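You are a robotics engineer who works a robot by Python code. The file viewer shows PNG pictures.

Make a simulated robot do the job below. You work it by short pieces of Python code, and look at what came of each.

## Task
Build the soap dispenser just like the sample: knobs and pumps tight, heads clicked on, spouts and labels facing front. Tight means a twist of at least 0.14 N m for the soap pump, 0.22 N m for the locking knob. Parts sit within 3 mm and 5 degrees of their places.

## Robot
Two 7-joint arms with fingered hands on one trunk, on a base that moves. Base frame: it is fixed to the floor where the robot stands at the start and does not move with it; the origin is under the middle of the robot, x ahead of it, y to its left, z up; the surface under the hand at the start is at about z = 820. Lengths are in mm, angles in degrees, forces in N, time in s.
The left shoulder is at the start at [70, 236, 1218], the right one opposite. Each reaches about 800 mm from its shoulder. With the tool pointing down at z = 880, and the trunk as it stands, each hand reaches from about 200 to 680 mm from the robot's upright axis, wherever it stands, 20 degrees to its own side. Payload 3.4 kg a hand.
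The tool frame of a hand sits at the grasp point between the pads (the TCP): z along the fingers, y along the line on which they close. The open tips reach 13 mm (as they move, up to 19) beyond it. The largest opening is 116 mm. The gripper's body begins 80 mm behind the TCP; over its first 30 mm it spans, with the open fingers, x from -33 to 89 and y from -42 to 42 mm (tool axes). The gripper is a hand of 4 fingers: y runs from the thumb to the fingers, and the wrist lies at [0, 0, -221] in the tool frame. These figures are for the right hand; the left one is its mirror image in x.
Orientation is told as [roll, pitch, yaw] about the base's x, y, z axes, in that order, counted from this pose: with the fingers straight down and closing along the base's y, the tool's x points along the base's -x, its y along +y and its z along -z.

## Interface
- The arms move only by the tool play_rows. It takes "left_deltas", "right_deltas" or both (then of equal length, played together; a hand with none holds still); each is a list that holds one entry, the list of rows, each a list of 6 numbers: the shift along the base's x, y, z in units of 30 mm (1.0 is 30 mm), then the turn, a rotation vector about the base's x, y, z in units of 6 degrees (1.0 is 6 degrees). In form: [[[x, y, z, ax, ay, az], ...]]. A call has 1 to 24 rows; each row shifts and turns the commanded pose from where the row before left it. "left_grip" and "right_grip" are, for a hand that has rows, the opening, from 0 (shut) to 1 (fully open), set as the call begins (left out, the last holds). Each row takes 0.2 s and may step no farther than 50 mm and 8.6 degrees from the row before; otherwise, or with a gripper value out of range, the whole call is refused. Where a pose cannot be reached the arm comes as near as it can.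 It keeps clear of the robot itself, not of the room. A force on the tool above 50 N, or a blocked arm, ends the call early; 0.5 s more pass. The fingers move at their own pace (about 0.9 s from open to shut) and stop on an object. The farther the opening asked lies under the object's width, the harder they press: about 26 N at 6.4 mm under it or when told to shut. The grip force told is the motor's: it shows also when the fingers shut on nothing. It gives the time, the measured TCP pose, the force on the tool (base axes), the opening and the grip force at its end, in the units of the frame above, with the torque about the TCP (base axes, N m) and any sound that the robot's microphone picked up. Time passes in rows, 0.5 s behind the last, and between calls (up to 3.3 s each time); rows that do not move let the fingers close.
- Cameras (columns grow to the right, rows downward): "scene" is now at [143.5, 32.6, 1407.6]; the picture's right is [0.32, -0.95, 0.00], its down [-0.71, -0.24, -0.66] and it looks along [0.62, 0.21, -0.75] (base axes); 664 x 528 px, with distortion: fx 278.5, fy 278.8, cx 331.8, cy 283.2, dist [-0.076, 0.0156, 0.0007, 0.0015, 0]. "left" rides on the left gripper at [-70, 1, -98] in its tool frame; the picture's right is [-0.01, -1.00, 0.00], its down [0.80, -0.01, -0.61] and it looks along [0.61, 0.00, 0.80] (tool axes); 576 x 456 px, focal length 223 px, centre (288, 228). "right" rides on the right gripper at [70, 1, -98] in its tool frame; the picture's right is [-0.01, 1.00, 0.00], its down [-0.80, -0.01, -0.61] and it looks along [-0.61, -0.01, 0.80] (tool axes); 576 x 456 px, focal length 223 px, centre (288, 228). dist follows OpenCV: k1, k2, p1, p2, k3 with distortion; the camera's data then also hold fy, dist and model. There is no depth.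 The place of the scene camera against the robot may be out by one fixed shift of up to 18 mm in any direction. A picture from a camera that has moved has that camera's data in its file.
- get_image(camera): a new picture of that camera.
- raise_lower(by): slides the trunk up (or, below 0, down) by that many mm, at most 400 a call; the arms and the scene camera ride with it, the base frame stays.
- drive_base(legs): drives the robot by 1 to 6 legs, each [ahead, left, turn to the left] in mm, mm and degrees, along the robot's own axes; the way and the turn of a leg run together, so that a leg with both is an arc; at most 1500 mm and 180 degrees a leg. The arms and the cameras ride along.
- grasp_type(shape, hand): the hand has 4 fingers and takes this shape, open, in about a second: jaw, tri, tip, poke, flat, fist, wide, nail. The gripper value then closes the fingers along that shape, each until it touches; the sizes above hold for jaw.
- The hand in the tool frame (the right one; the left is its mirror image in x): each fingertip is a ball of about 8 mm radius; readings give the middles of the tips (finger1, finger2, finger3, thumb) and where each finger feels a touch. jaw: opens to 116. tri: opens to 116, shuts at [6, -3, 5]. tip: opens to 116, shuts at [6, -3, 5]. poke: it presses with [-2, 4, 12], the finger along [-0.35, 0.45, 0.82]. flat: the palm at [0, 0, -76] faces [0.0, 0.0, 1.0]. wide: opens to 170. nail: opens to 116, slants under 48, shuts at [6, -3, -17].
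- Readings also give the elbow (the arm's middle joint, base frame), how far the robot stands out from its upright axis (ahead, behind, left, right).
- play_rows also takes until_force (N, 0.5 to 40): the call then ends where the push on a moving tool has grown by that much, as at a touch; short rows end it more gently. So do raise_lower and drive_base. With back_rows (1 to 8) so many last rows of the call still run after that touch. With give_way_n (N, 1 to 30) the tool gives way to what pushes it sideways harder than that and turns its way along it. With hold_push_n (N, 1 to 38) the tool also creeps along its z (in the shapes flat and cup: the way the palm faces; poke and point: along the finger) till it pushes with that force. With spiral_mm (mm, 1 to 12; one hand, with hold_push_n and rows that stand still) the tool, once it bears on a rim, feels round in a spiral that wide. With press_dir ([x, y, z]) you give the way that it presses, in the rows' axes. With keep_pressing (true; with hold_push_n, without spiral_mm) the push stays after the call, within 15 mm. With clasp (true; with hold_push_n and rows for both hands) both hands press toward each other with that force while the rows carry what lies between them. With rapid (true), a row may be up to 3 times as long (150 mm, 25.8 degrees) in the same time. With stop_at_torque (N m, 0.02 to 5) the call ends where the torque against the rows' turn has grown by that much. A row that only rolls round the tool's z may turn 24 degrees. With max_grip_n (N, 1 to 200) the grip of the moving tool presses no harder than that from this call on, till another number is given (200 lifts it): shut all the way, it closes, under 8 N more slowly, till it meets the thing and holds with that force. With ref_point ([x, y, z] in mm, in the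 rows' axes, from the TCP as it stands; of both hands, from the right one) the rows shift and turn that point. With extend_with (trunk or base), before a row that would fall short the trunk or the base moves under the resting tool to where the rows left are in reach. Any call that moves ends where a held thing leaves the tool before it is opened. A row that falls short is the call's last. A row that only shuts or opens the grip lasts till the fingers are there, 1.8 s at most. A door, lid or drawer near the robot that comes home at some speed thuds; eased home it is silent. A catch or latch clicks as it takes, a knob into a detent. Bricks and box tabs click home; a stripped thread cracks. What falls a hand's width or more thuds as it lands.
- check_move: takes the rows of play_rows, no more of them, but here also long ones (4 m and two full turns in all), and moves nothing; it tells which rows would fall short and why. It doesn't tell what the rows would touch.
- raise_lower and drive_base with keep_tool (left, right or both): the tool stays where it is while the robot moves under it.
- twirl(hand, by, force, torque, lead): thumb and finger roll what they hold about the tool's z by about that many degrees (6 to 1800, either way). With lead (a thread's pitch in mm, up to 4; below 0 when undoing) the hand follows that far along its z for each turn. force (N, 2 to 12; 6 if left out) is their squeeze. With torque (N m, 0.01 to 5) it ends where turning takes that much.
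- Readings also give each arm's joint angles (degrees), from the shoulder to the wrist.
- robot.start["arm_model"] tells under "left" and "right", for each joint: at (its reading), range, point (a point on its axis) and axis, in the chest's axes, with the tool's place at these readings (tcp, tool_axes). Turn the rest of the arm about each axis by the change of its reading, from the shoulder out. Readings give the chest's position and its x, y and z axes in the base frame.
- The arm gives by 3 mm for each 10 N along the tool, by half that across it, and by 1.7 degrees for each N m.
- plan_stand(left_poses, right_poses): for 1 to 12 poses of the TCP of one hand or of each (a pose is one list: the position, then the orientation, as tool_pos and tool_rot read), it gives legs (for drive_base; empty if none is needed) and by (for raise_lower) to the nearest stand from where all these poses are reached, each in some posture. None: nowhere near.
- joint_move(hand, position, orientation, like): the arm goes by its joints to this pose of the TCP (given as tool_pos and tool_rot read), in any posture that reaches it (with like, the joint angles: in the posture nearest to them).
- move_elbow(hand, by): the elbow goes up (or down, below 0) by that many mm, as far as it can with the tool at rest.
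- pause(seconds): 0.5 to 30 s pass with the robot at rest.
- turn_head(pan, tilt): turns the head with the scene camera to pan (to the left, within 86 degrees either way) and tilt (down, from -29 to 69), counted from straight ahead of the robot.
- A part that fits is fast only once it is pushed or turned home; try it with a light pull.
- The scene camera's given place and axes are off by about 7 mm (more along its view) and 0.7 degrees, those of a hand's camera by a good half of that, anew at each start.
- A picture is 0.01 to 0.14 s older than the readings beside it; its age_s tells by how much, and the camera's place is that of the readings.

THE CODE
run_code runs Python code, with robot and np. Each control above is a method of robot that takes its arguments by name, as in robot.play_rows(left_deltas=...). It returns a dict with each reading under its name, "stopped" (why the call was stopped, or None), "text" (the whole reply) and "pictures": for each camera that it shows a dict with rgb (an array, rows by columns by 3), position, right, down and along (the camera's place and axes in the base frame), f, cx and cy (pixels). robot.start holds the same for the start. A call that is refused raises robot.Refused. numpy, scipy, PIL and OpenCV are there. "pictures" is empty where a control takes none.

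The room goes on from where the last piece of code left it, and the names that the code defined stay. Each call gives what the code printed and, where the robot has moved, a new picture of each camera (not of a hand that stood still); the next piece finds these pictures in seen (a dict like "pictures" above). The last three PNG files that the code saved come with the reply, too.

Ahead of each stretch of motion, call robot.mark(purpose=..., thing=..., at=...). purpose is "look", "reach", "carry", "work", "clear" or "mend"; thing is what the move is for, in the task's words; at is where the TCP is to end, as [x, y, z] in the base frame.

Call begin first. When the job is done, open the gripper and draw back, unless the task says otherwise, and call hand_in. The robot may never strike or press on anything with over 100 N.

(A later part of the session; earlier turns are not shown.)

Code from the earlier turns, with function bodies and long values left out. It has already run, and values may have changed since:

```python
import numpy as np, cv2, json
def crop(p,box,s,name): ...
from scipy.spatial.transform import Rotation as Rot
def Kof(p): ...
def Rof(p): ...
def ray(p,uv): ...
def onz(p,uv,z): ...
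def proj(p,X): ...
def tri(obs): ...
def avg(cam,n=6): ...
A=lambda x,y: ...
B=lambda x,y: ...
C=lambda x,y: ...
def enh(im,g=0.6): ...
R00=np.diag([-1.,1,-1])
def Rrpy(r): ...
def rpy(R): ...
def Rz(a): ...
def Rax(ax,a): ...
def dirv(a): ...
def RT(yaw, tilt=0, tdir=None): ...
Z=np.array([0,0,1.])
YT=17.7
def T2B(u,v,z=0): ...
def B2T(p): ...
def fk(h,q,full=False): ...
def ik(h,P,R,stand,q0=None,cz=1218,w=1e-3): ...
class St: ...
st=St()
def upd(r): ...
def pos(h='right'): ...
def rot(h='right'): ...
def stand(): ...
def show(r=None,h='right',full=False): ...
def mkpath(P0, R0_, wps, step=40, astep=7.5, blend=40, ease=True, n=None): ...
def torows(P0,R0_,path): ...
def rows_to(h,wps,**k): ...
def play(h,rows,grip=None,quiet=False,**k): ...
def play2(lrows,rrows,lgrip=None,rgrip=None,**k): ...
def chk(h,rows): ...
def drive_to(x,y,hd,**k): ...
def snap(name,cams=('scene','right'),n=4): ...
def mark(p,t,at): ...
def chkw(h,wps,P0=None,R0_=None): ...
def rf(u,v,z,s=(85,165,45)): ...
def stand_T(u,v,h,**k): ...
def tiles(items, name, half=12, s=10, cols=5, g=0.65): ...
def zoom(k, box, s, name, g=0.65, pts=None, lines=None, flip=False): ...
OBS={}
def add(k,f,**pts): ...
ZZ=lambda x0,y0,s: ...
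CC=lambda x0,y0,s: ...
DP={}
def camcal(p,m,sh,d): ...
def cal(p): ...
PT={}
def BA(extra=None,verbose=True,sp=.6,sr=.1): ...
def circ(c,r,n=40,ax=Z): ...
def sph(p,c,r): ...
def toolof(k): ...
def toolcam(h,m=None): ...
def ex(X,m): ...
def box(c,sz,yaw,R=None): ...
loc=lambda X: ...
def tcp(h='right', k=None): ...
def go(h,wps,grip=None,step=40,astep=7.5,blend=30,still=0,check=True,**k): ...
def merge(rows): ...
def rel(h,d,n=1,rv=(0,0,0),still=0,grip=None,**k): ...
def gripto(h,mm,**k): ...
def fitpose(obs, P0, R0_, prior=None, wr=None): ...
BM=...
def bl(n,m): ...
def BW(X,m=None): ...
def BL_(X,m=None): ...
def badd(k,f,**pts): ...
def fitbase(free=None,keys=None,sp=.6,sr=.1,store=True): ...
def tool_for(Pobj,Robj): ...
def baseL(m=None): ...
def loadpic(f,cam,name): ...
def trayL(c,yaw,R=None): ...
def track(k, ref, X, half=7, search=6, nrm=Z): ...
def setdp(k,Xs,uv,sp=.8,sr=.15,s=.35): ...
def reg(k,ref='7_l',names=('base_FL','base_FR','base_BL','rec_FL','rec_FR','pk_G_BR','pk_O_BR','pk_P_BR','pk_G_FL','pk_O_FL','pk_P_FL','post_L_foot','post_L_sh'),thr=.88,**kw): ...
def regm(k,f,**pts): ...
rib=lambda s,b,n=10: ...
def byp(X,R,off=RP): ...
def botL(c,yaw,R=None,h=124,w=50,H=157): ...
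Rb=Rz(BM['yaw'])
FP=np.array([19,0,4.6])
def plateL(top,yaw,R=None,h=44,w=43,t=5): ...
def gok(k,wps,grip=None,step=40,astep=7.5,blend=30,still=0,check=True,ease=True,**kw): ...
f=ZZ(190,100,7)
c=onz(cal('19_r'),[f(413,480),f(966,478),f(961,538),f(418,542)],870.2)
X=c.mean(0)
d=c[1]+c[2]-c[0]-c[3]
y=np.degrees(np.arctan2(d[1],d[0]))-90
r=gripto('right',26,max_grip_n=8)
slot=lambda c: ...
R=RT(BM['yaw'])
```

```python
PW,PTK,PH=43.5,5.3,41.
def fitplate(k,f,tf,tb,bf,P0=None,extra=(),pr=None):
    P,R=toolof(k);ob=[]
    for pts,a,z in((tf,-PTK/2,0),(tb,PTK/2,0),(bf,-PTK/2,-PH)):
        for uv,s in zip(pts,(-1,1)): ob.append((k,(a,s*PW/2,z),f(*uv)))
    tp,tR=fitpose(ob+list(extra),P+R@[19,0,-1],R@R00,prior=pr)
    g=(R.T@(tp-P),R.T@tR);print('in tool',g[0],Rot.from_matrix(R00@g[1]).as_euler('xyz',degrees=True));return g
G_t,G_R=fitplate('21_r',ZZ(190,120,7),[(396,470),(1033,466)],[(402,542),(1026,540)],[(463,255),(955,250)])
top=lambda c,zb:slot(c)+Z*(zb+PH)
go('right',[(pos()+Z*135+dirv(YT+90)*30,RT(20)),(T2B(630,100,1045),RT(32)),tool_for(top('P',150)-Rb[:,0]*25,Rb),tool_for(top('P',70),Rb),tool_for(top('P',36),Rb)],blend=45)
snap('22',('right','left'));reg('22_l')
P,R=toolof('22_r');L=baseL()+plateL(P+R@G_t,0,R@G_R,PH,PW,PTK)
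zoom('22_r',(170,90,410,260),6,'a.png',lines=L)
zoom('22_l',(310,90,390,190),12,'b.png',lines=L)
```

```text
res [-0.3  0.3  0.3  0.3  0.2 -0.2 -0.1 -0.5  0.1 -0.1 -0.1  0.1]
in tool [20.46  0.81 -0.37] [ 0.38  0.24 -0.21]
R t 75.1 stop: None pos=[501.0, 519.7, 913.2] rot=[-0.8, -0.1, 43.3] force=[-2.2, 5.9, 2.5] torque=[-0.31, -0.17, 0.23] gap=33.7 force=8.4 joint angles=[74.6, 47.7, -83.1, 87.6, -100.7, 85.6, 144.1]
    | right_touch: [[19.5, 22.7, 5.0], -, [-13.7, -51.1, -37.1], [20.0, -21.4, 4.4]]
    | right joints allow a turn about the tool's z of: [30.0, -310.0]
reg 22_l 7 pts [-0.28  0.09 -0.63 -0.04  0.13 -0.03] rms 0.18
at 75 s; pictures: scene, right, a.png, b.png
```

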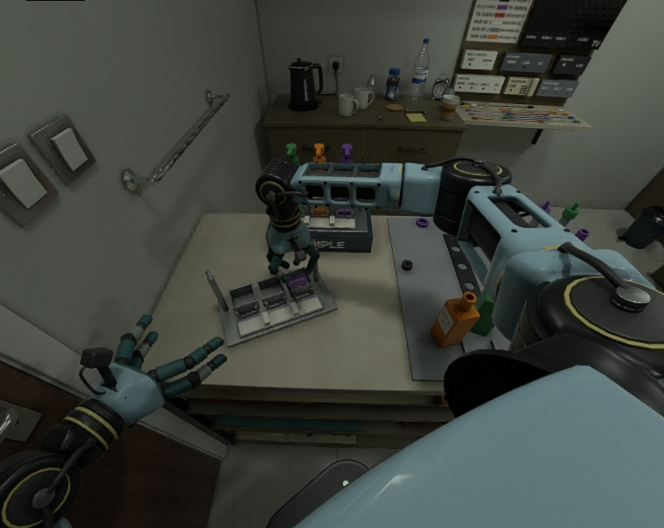

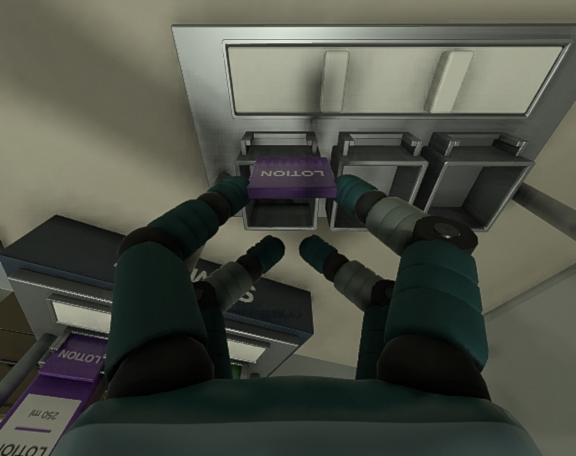

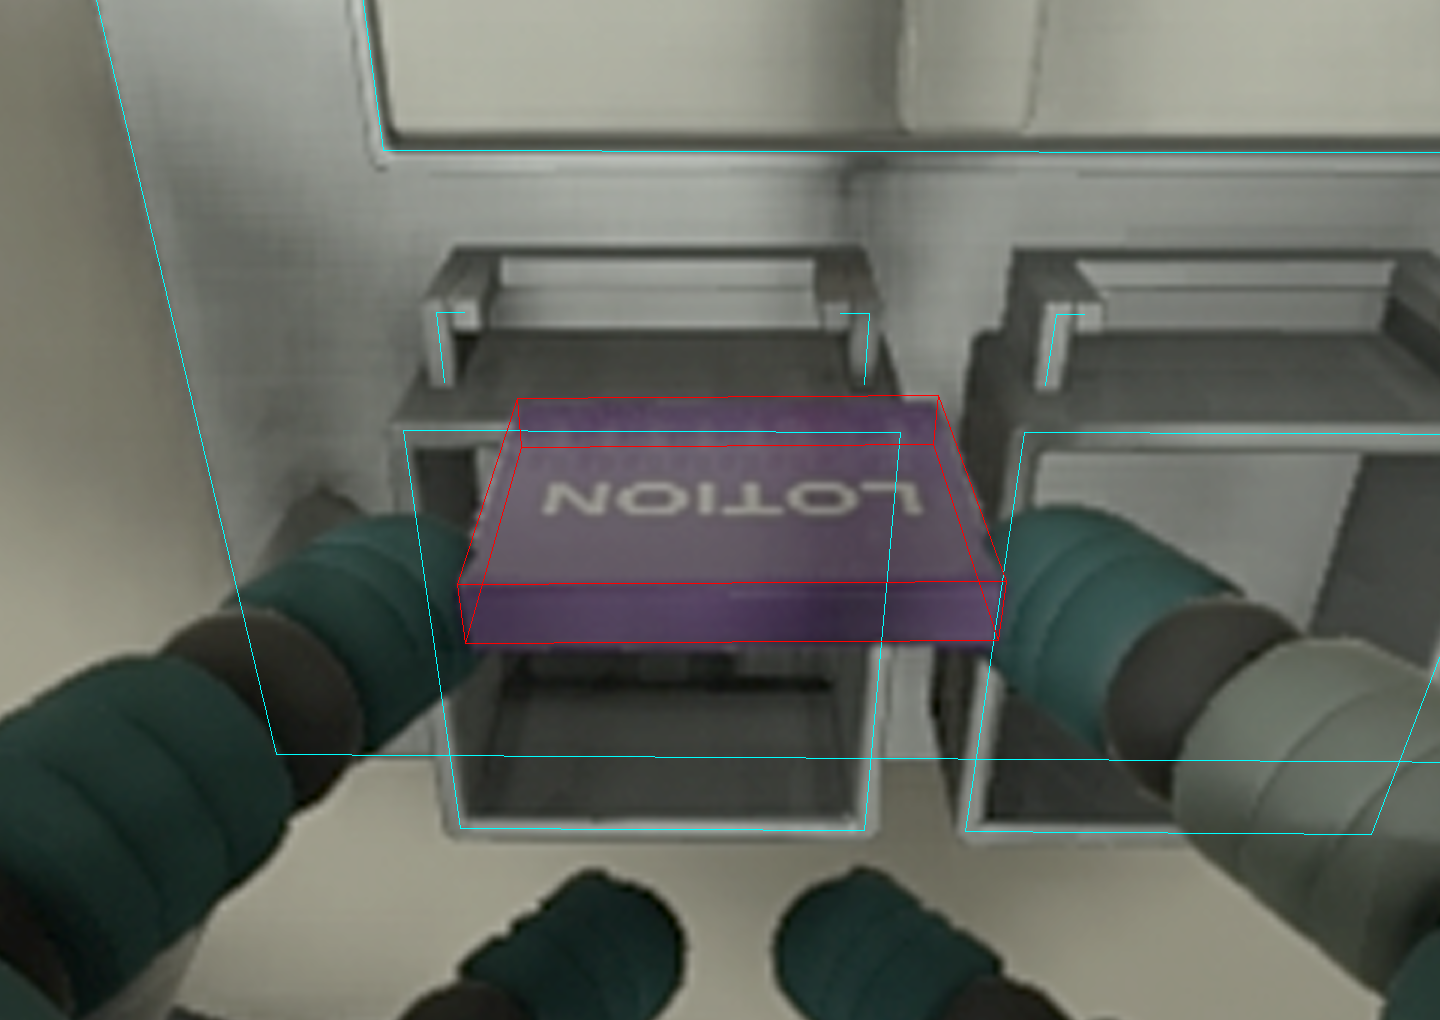

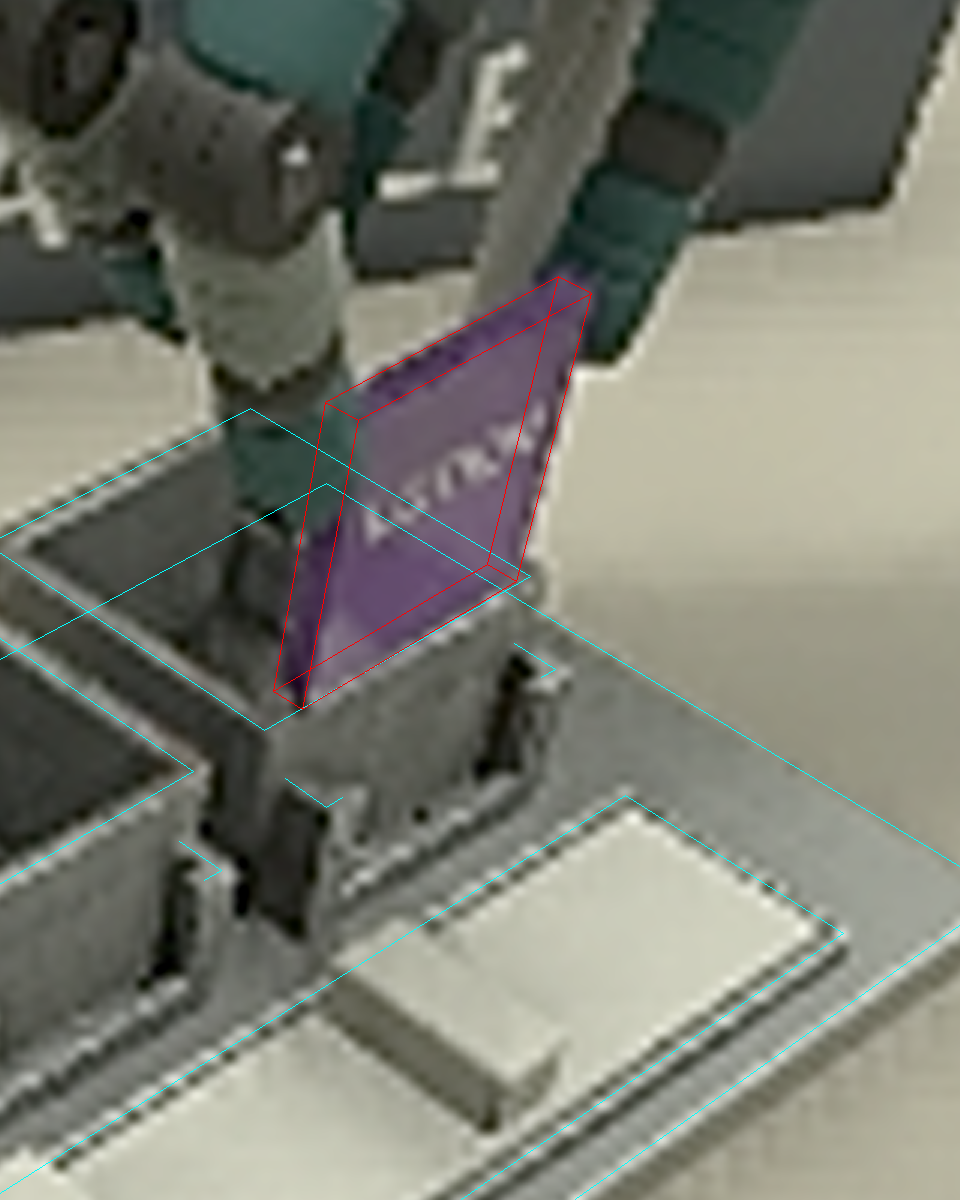

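```python
mark('mend','name plate (lotion)',pos())
r=rel('right',Rb@[0,12,0],2);P,R=tcp();print(BL_(P),BL_(P+R@FP),rpy(R))
snap('23',('right','left'));reg('23_l')
P,R=toolof('23_r');L=baseL()+plateL(P+R@G_t,0,R@G_R,PH,PW,PTK)
zoom('23_r',(170,10,576,260),3.6,'a.png',lines=L)
print(BL_(P+R@G_t+R@G_R@[0,0,-PH]))
for c in 'PG':
  for ph in (24,28,32):
    R=RT(BM['yaw'],ph);print(c,ph);chkw('right',[byp(slot('P')+Z*70,R,FP),byp(slot(c)+Z*80,R,FP),byp(slot(c)+Z*37,R,FP)])
```

```text
R t 76.2 stop: None pos=[498.5, 523.1, 912.8] rot=[-0.2, -0.1, 42.8] force=[-0.6, 0.2, 0.1] torque=[-0.04, 0.01, -0.02] gap=34.0 force=8.3 joint angles=[74.5, 46.9, -82.9, 87.2, -100.7, 85.4, 145.0]
    | right_touch: [[18.9, 23.4, 4.6], -, -, [18.7, -20.8, 3.8]]
    | right joints allow a turn about the tool's z of: [30.0, -310.0]
[-11.08 -55.67  80.14] [-30.07 -55.77  75.5 ] [-0.32 -0.11 42.85]
reg 23_l 7 pts [-0.2   0.01 -0.62 -0.05  0.16 -0.06] rms 0.18
[-31.38 -53.85  39.68]
P 24
CHK every row is in reach
P 28
CHK every row is in reach
P 32
CHK every row is in reach
G 24
CHK every row is in reach
G 28
CHK every row is in reach
G 32
CHK every row is in reach
at 76 s; pictures: scene, right, a.png
```

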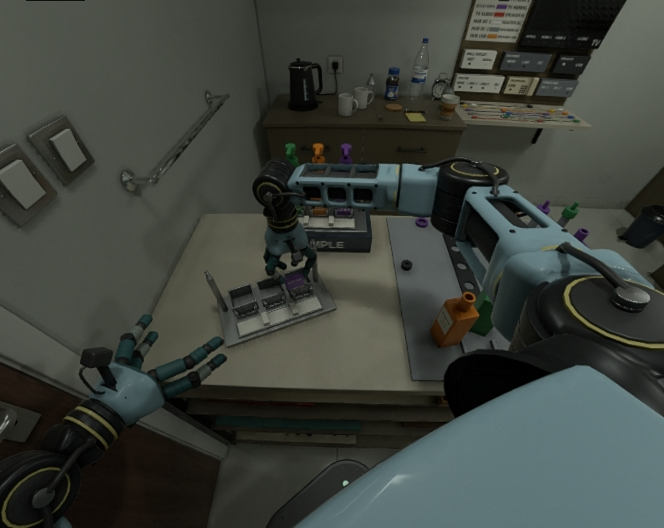

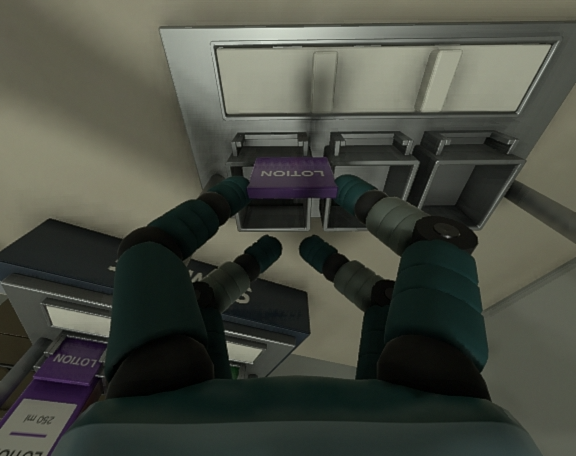

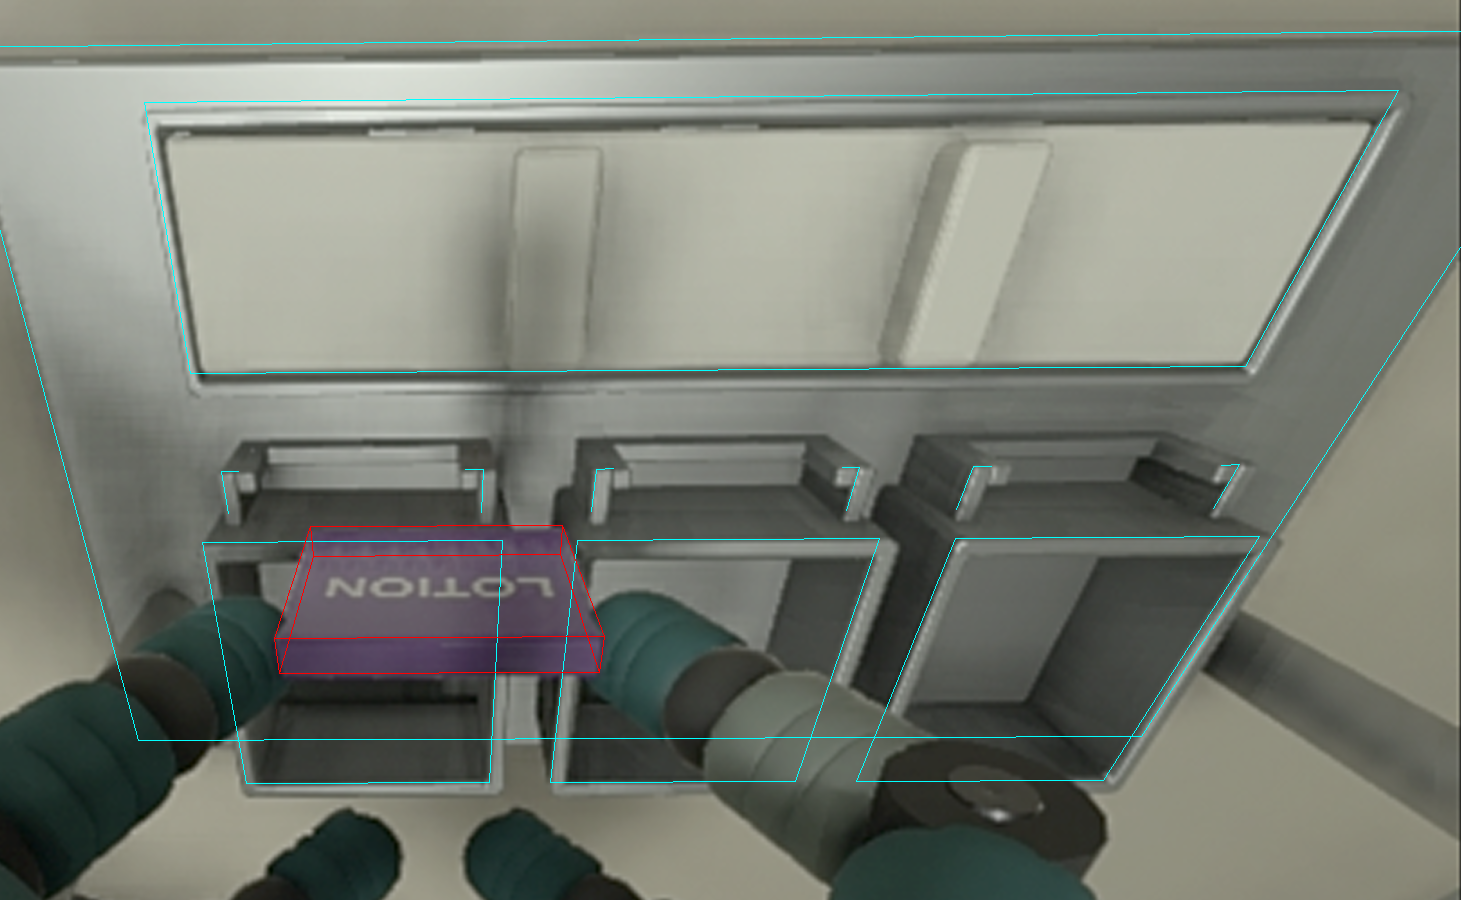

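```python
badd('23_r',ZZ(170,10,3.6),rec_FR=(148,119),rec_FL=(1406,107),rec_BR=(195,387),rec_BL=(1251,377),pk_P_FR=(208,551),pk_O_FR=(581,548),pk_O_FL=(888,546),pk_G_FR=(961,544),pk_G_FL=(1272,541),pk_P_BR=(246,791),pk_P_BL=(497,790),pk_O_BR=(556,790),pk_G_BL=(1114,783),lip_P_R=(246,480),lip_P_L=(470,477),lip_O_R=(621,476),lip_O_L=(845,475),lip_G_R=(997,473),lip_G_L=(1226,471),ch_P_R=(233,523),ch_P_L=(488,521),ch_O_R=(599,521),ch_O_L=(854,519),ch_G_R=(966,517),ch_G_L=(1221,515))
fitbase();Rb=Rz(BM['yaw'])
P,R=toolof('23_r');print(BL_(P+R@G_t+R@G_R@[0,0,-PH]),BL_(P+R@FP))
yb=BM['yaw']
gok('23_r',[byp(BW([-35.5,-55,73]),RT(yb),FP),byp(BW([-35,-55,63]),RT(yb),FP),byp(BW([-32.5,-55,63]),RT(yb,4),FP),byp(BW([-32.3,-55,63]),RT(yb,30),FP),byp(BW([-32.3,-70,63]),RT(yb,30),FP)],step=6,astep=4,blend=2,until_force=4)
snap('24',('right','left'));reg('24_l')
RN=['base_FL','base_FR','rec_FL','rec_FR','rec_BL','rec_BR']+['pk_%s_%s'%(c,s) for c in 'GOP' for s in('FL','FR','BL','BR')]
reg('24_r','23_r',RN,thr=.85)
zoom('24_r',(170,130,410,300),6,'a.png',lines=baseL())
zoom('24_l',(310,90,390,190),10,'b.png',lines=baseL())
```

```text
{'x': 468.14, 'y': 572.61, 'z': 833.28, 'yaw': 42.68, 'af': -98.56, 'ab': 38.13, 'W': 132.77, 'r0': -90.85, 'r1': -50.58, 'rl': 101.68, 'rh': 4.37, 'pit': 69.33, 'ha': 28.12, 'hb': 27.89, 'ph': 31.61, 'pb': 117.24, 'pt': 138.97, 'ps': 119.31, 'la': -38.27, 'lb': 20.89, 'lh': 23.05, 'cb': 24.22, 'ca': -30.3}
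0_l 0.39 [-0.72  0.6   0.16  0.09  0.19  0.06] []
23_r 0.47 [-0.1  -0.98 -0.66 -0.13  0.06 -0.1 ] [('rec_FL', [-0.4, -1.8]), ('pk_P_BR', [1.3, -0.1]), ('pk_G_BL', [-0.4, 1.0])]
2_l 0.81 [-0.13  0.39  1.07  0.3   0.01  0.01] [('base_FR', [0.1, -1.2]), ('post_R_foot', [1.1, 1.3])]
7_l 0.38 [-0.48 -0.38 -1.18 -0.11  0.05 -0.04] [('pk_G_BL', [-1.3, -0.8])]
7_r 0.25 [ 0.65  0.25 -0.52 -0.01 -0.09  0.03] []
7_s 0.42 [-0.14  0.19  0.18  0.05  0.04  0.05] []
8_r 0.42 [ 0.29 -0.5   0.12 -0.03 -0.03  0.01] []
9b_r 0.36 [ 0.65  0.25  0.78  0.01 -0.06  0.04] []
[-32.34 -54.88  38.53] [-30.71 -55.64  74.57]
R t 79.5 stop: None pos=[502.0, 506.9, 908.5] rot=[0.1, -30.0, 42.7] force=[-0.2, 0.6, -0.1] torque=[0.0, -0.01, 0.01] gap=32.4 force=8.0 joint angles=[68.4, 61.3, -87.4, 116.8, -136.8, 72.3, 169.0]
    | right_touch: [[19.2, 23.3, 4.4], -, -, [19.9, -20.9, 4.0]]
    | right joints allow a turn about the tool's z of: [10.0, -360.0]
reg 24_l 9 pts [-0.34  0.14 -0.58 -0.07  0.08 -0.06] rms 0.24
reg 24_r 4 pts [ 0.01  1.44  0.25  0.04 -0.01 -0.13] rms 3.72
at 79 s; pictures: scene, right, a.png, b.png
```

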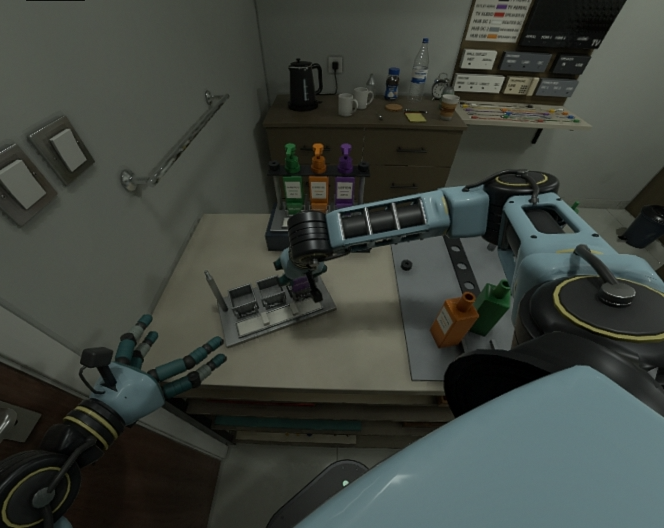

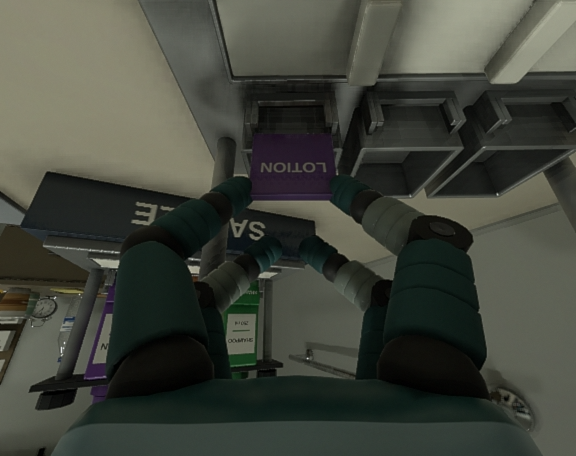

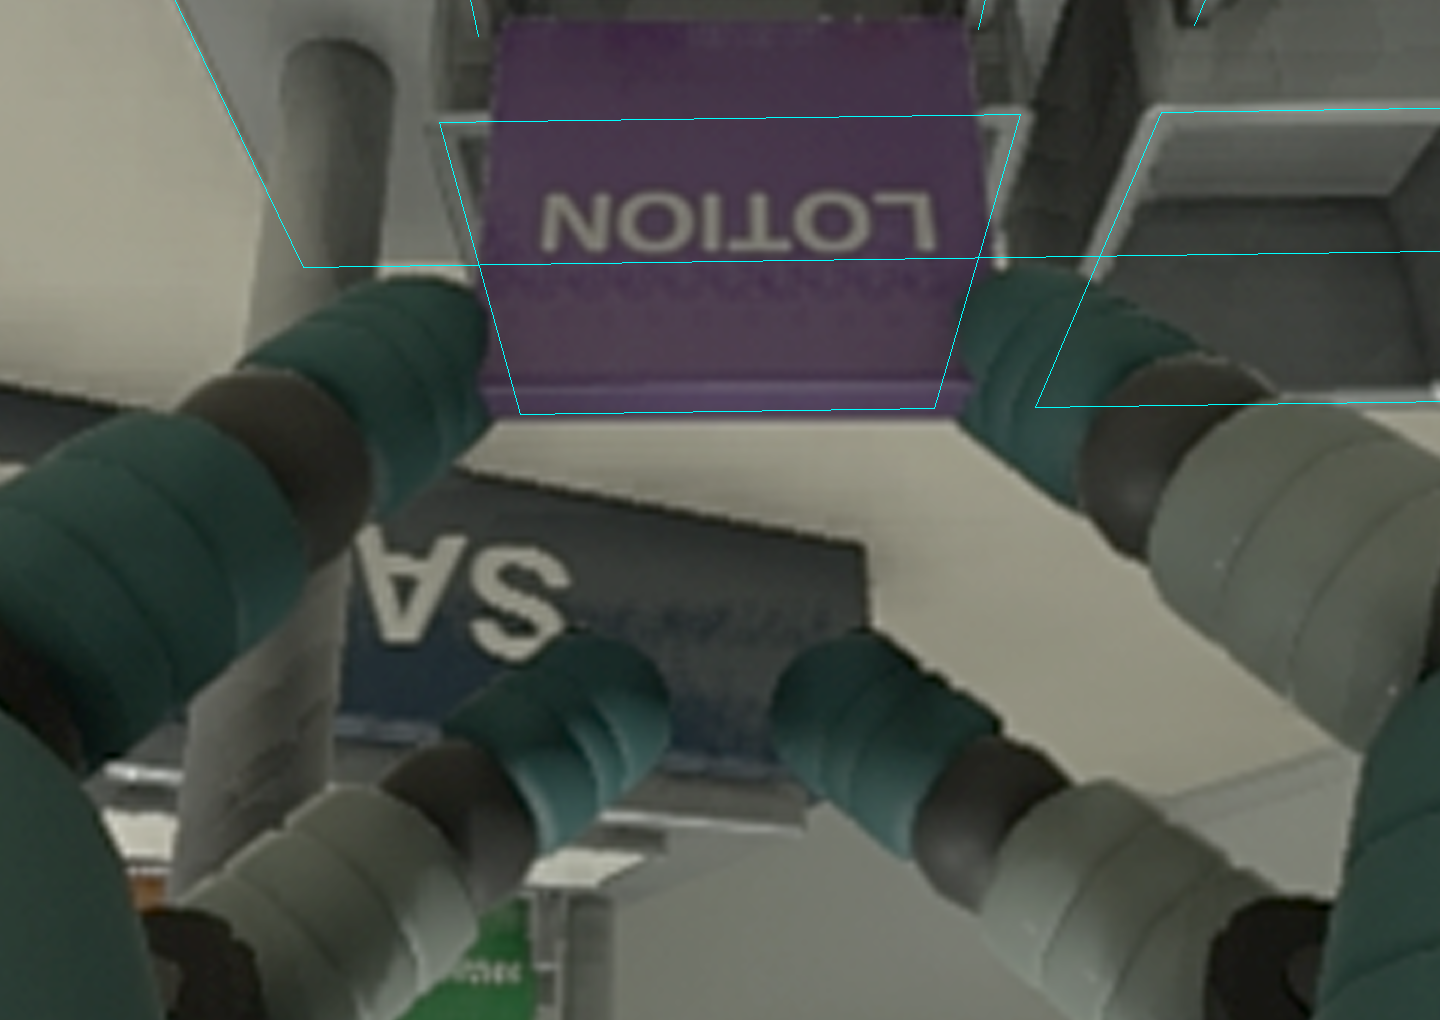

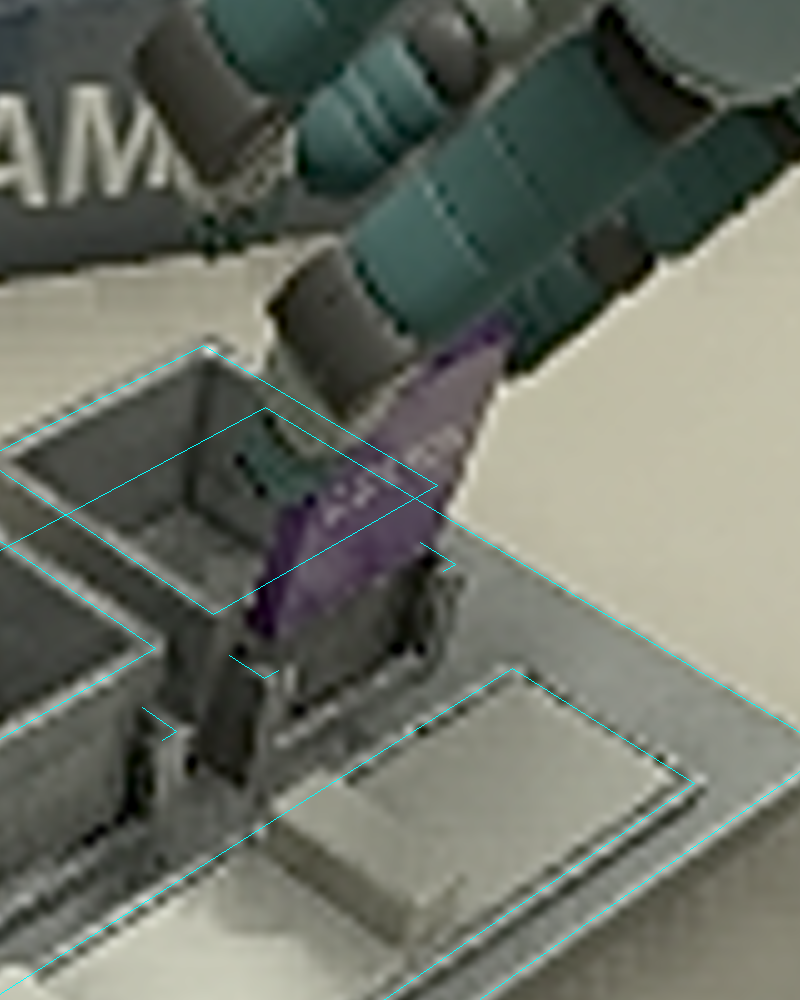

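```python
zoom('24_r',(210,60,420,210),7,'a.png',g=.5)
zoom('24_l',(325,112,375,175),18,'b.png')
```

```text
at 79 s; pictures: a.png, b.png
```

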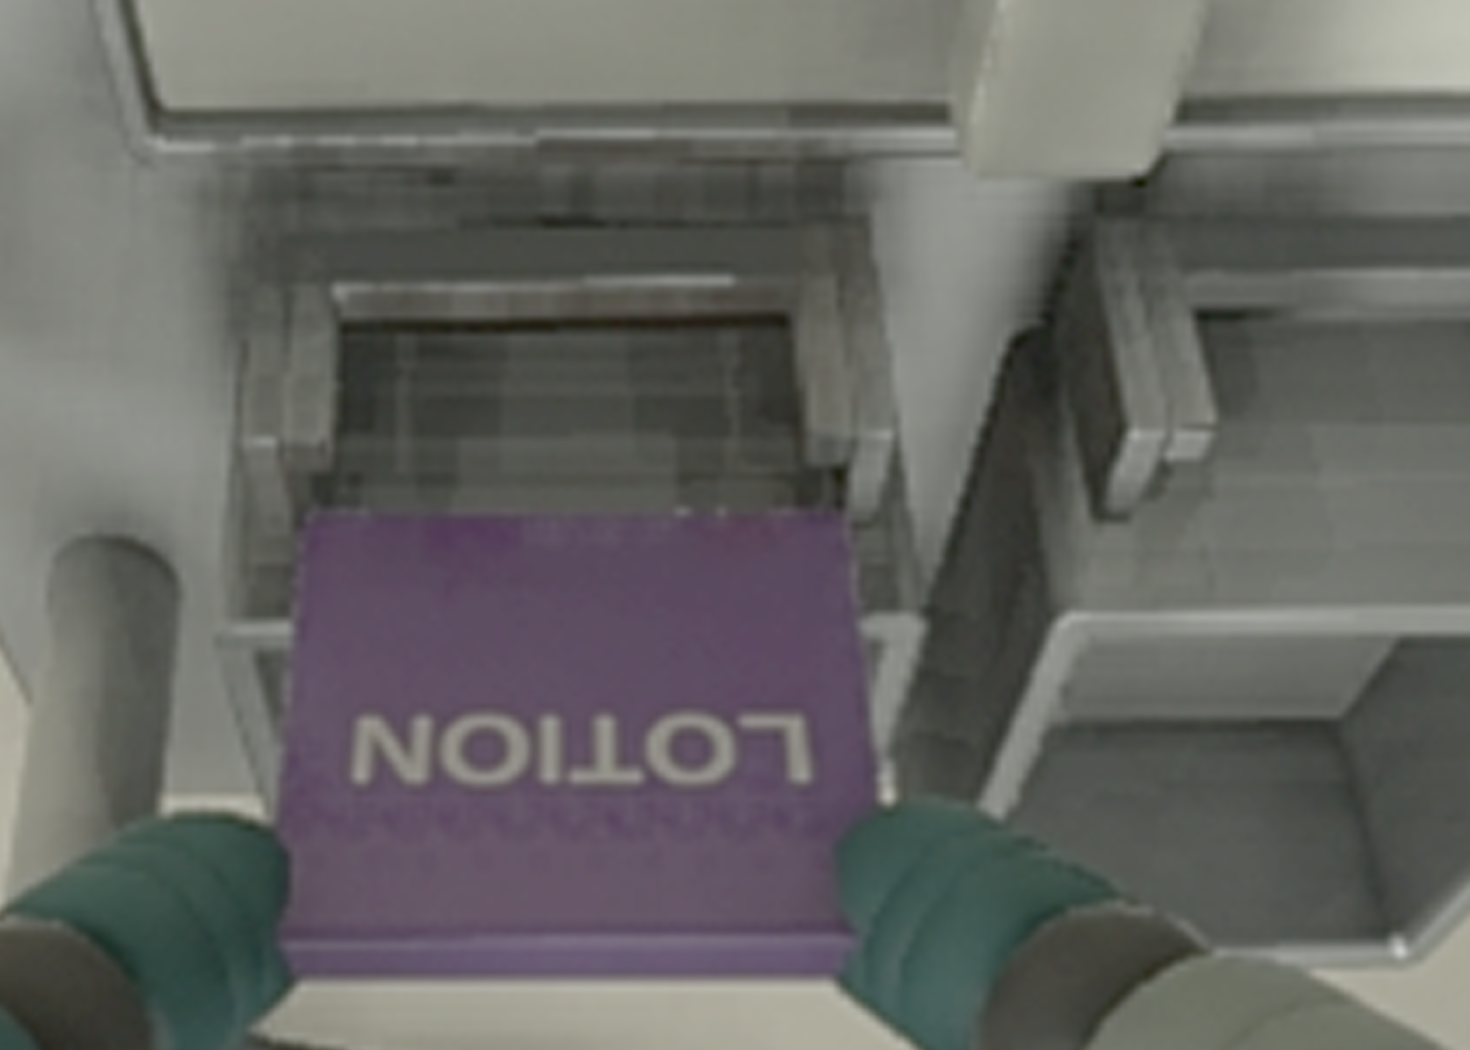

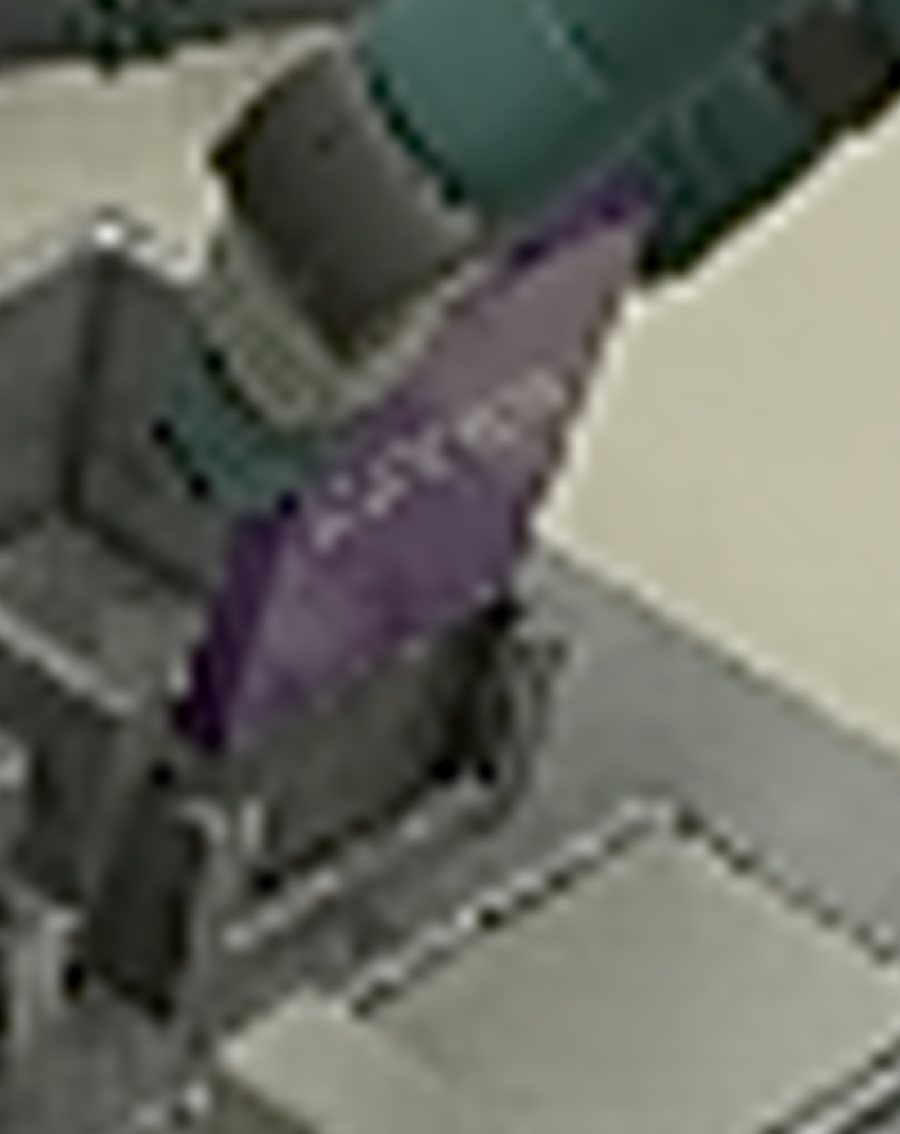

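```python
a=ZZ(210,60,7);b=ZZ(325,112,18)
regm('24_r',a,rec_BR=(150,145),pk_P_FR=(232,638),pk_P_FL=(905,627),pk_O_FR=(1075,626),pk_O_BR=(925,940) if 0 else (1075,626)) if 0 else None
regm('24_r',a,rec_BR=(150,145),pk_P_FR=(232,638),pk_P_FL=(905,627),pk_O_FR=(1075,626),lip_O_R=(1187,445),ch_O_R=(1117,514),lip_P_L=(830,452),ch_P_L=(862,520),pk_O_BL=(1405,952))
ob=[('24_r',(-PTK/2,-PW/2,-PH),a(305,513)),('24_r',(-PTK/2,PW/2,-PH),a(848,510)),('24_r',(-PTK/2,0,0),a(568,938)),('24_r',(PTK/2,0,0),a(568,979)),('24_r',(-PTK/2,-PW/2,-12),a(279,815)),('24_r',(-PTK/2,PW/2,-12),a(878,808)),('24_l',(-PTK/2,PW/2,-PH),b(222,756)),('24_l',(-PTK/2,-PW/2,-PH),b(512,590)),('24_l',(-PTK/2,-PW/2,0),b(655,215)),('24_l',(PTK/2,PW/2,-PH),b(172,720))]
tp,tR=fitpose(ob,BW([-35,-69,68]),Rb)
print('top',BL_(tp),'foot',BL_(tp-tR@Z*PH),Rot.from_matrix(Rb.T@tR).as_euler('xyz',degrees=True))
P,R=toolof('24_r');print('pinch',BL_(P+R@FP),'in plate',tR.T@(P+R@FP-tp))
L=baseL()+plateL(tp,0,tR,PH,PW,PTK)
zoom('24_r',(210,60,420,210),6,'a.png',g=.5,lines=L)
```

```text
reg 24_r 9 pts [-0.32  0.4   0.46  0.23 -0.03 -0.01] rms 0.6
res [ 0.1  0.5  0.2  0.2  0.3  0.8  0.4  0.9 -1.1 -1.5 -0.3 -0.7 -0.7  0.7 -0.1  0.1 -0.1 -1.2 -0.2  1. ]
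top [-34.99 -70.22  67.24] foot [-32.56 -68.99  26.34] [ 1.66 -3.43  1.1 ]
pinch [-33.98 -70.77  62.11] in plate [ 0.69 -0.72 -5.17]
at 79 s; pictures: a.png
```

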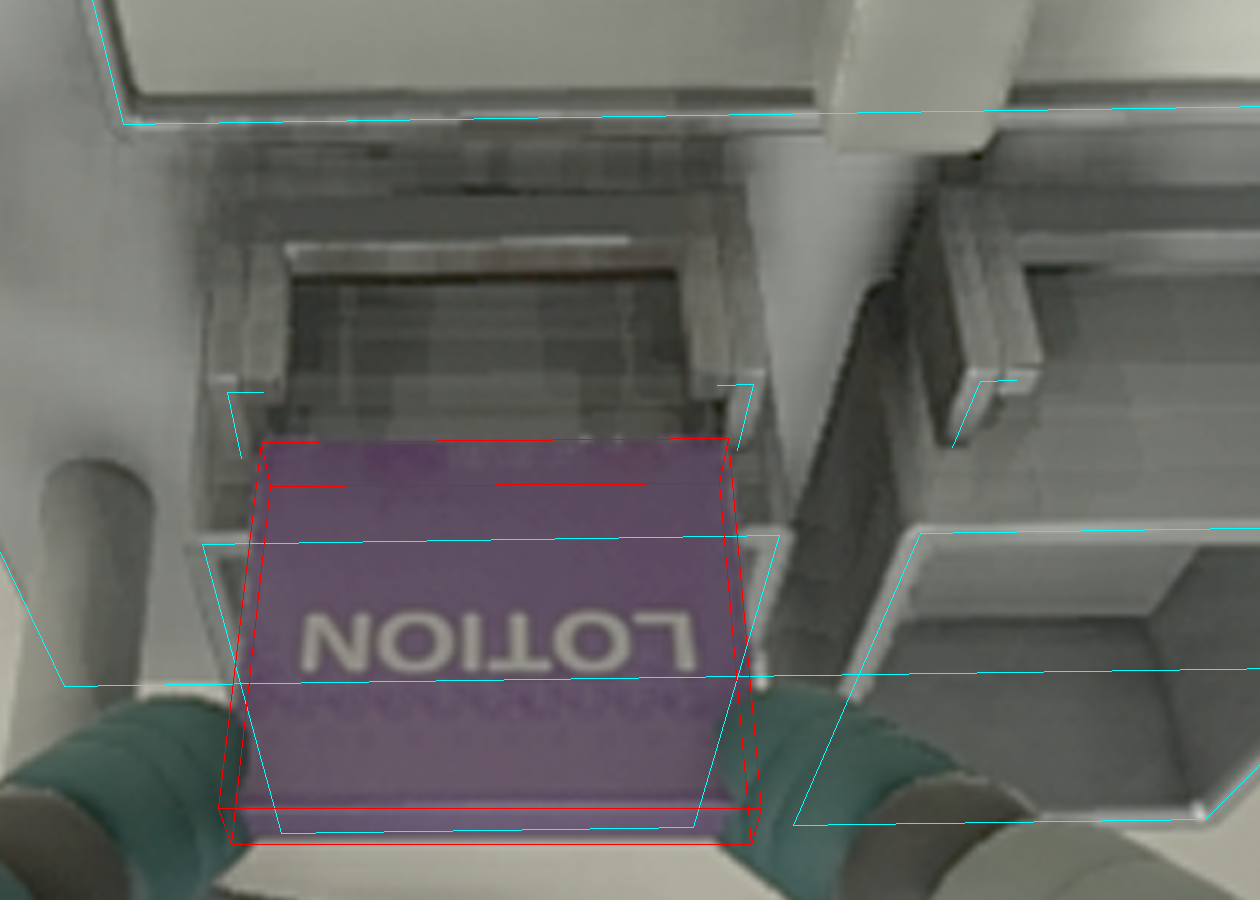

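```python
mark('carry','name plate (lotion)',pos()-Z*24)
rows=[np.r_[Rb@[0,0,-2.5]/30,0,0,0].tolist()]*2+[np.r_[Rb@[0.25,0.25,-3]/30,0,0,0].tolist()]*4+[[0,0,-2/30,0,0,0]]*6
r=play('right',rows,until_force=2.5);P,R=tcp();print(BL_(P+R@FP))
snap('25',('right','left'));reg('25_l')
zoom('25_r',(210,80,420,230),6,'a.png',g=.5)
zoom('25_l',(320,115,380,180),14,'b.png')
```

```text
R t 82.0 stop: stopped in row 10 (right hand): the force on the tool changed by as much as was asked; the commanded pose now lies on the row's line, as far along as the tool got pos=[503.2, 507.8, 888.0] rot=[0.0, -30.0, 42.6] force=[0.7, -0.7, -1.1] torque=[0.03, 0.01, 0.01] gap=32.1 force=7.6 joint angles=[67.0, 60.1, -89.7, 114.4, -139.4, 69.5, 170.4]
    | right_touch: [[18.4, 22.8, 4.1], -, -, [19.4, -21.3, 4.2]]
    | right joints allow a turn about the tool's z of: [0.0, -360.0]
    | stopped in row 10 (right hand): the force on the tool changed by as much as was asked; the commanded pose now lies on the row's line, as far along as the tool got
[-32.32 -71.19  41.34]
reg 25_l 8 pts [-0.11  0.02 -0.82 -0.06  0.11  0.  ] rms 0.14
at 82 s; pictures: scene, right, a.png, b.png
```

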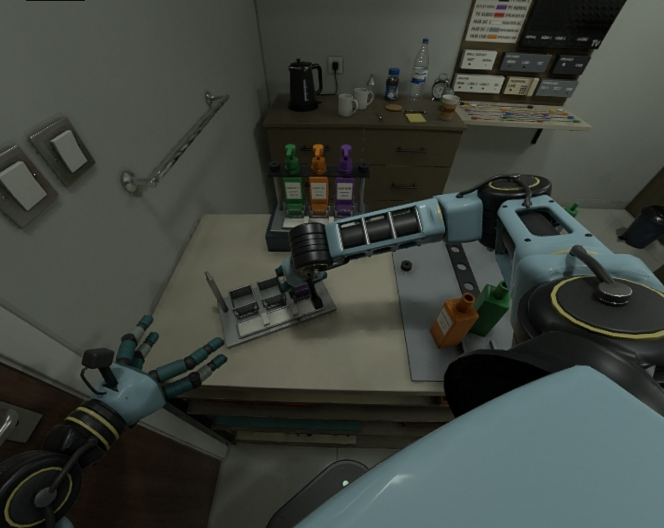

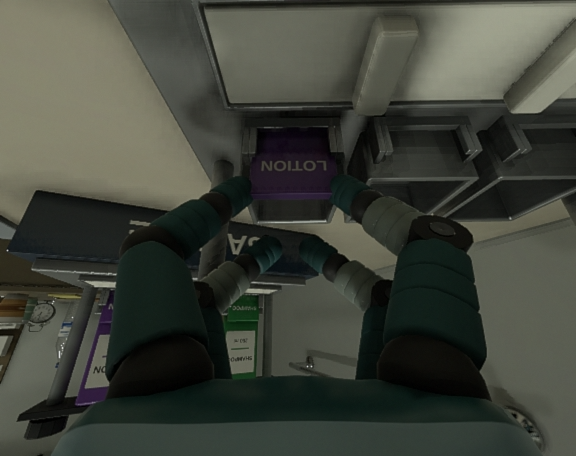

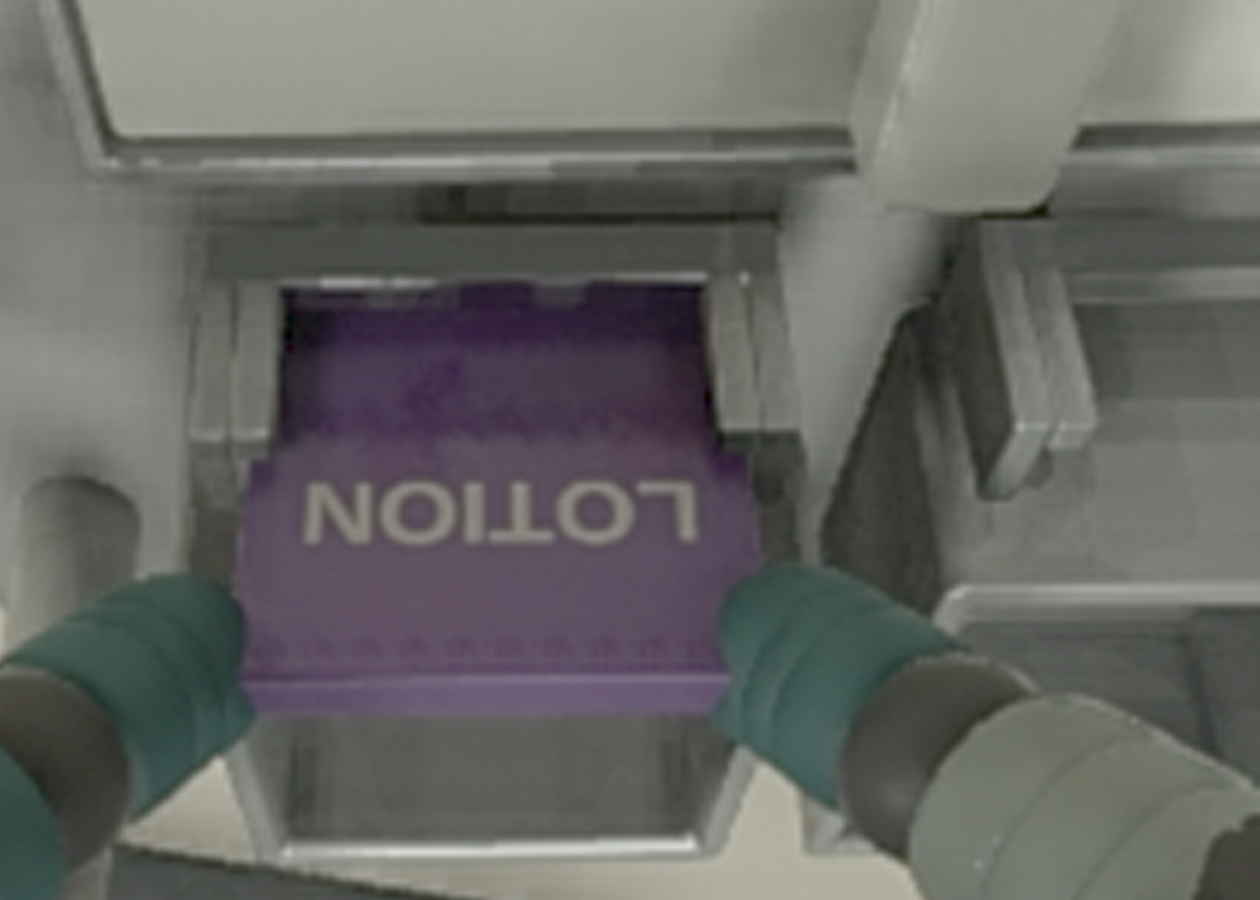

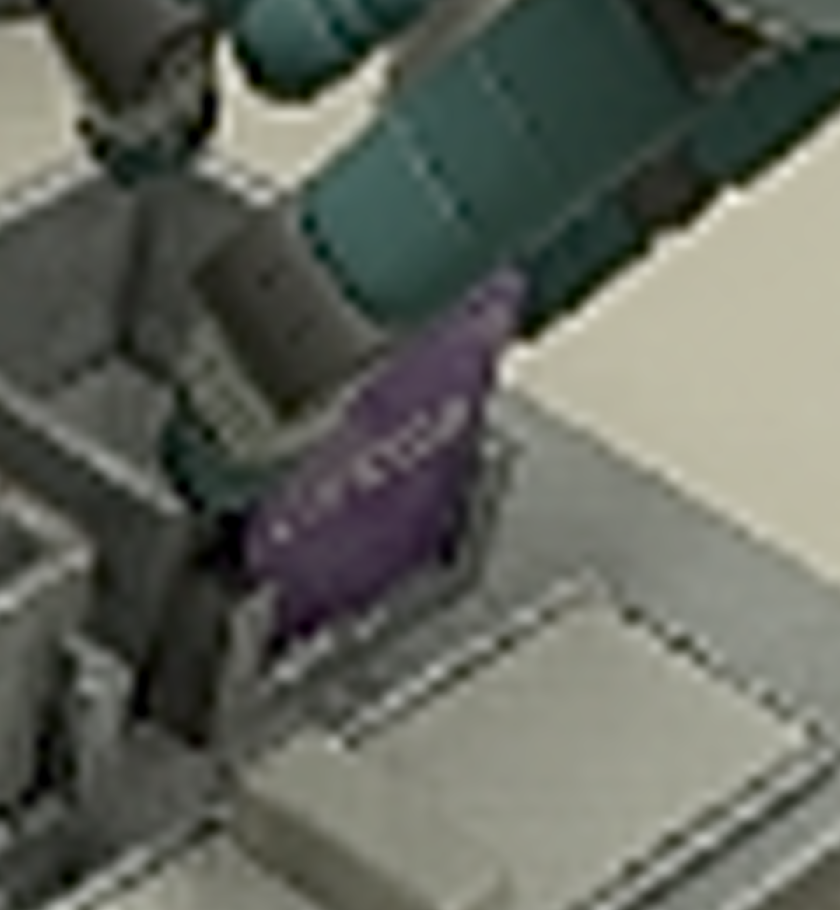

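```python
def release(mm,h='right'):
    r=gripto(h,mm);t=r.get(h+'_touch');print('tips',r[h+'_fingertips'])
    if t and any(x is not None for x in t): raise Exception('still touching %s'%t)
mark('clear','name plate (lotion)',pos()+Z*60)
release(56)
LEAN=28
def to_plate(c,name,k):
    X=PT['pl'+c]-Z*5.8;R=RT(18.2,LEAN)
    mark('reach',name,byp(X,R,FP)[0])
    go('right',[(pos()+Z*45-Rb[:,0]*25,None),(BW([-95,BL_(pos())[1]-15,185]),RT(40,LEAN)),(T2B(620,100,1035),RT(30,LEAN)),byp(X+Z*165+dirv(YT+90)*50-dirv(YT)*15,R,FP),byp(X+Z*70-dirv(YT)*10,R,FP),byp(X+Z*20,R,FP)],blend=40)
    snap(k,('right','left'));reg(k+'_l')
    zoom(k+'_r',(190,90,390,230),7,'a.png',lines=plateL(PT['pl'+c],18.2,None,PH,PW,PTK))
    zoom(k+'_l',(250,120,400,260),6,'b.png')
to_plate('G','name plate (shampoo)','26')
```

```text
R t 83.7 stop: None pos=[498.6, 508.0, 887.4] rot=[0.0, -30.1, 43.0] force=[-8.4, 2.4, 0.3] torque=[-0.06, -0.11, -0.02] gap=54.8 force=0.1 joint angles=[67.0, 59.8, -89.7, 114.5, -139.5, 69.8, 170.6]
    | left_mean force: [-0.04, 0.02, -0.07]
    | right_mean force: [-2.54, 1.27, -0.61]
    | right_touch: [-, -, [-24.8, -45.7, -10.6], -]
    | right joints allow a turn about the tool's z of: [0.0, -360.0]
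tips [[18.4, 36.3, 4.6], [-19.2, 36.4, 3.2], [-19.3, -32.6, 4.4], [19.2, -34.9, 3.6]]
Traceback (most recent call last):
  File "code54", line 6, in <module>
    release(56)
    ~~~~~~~^^^^
  File "code54", line 4, in release
    if t and any(x is not None for x in t): raise Exception('still touching %s'%t)
                                            ^^^^^^^^^^^^^^^^^^^^^^^^^^^^^^^^^^^^^^
Exception: still touching [None, None, [-24.8, -45.7, -10.6], None]
at 84 s; pictures: scene, right
```

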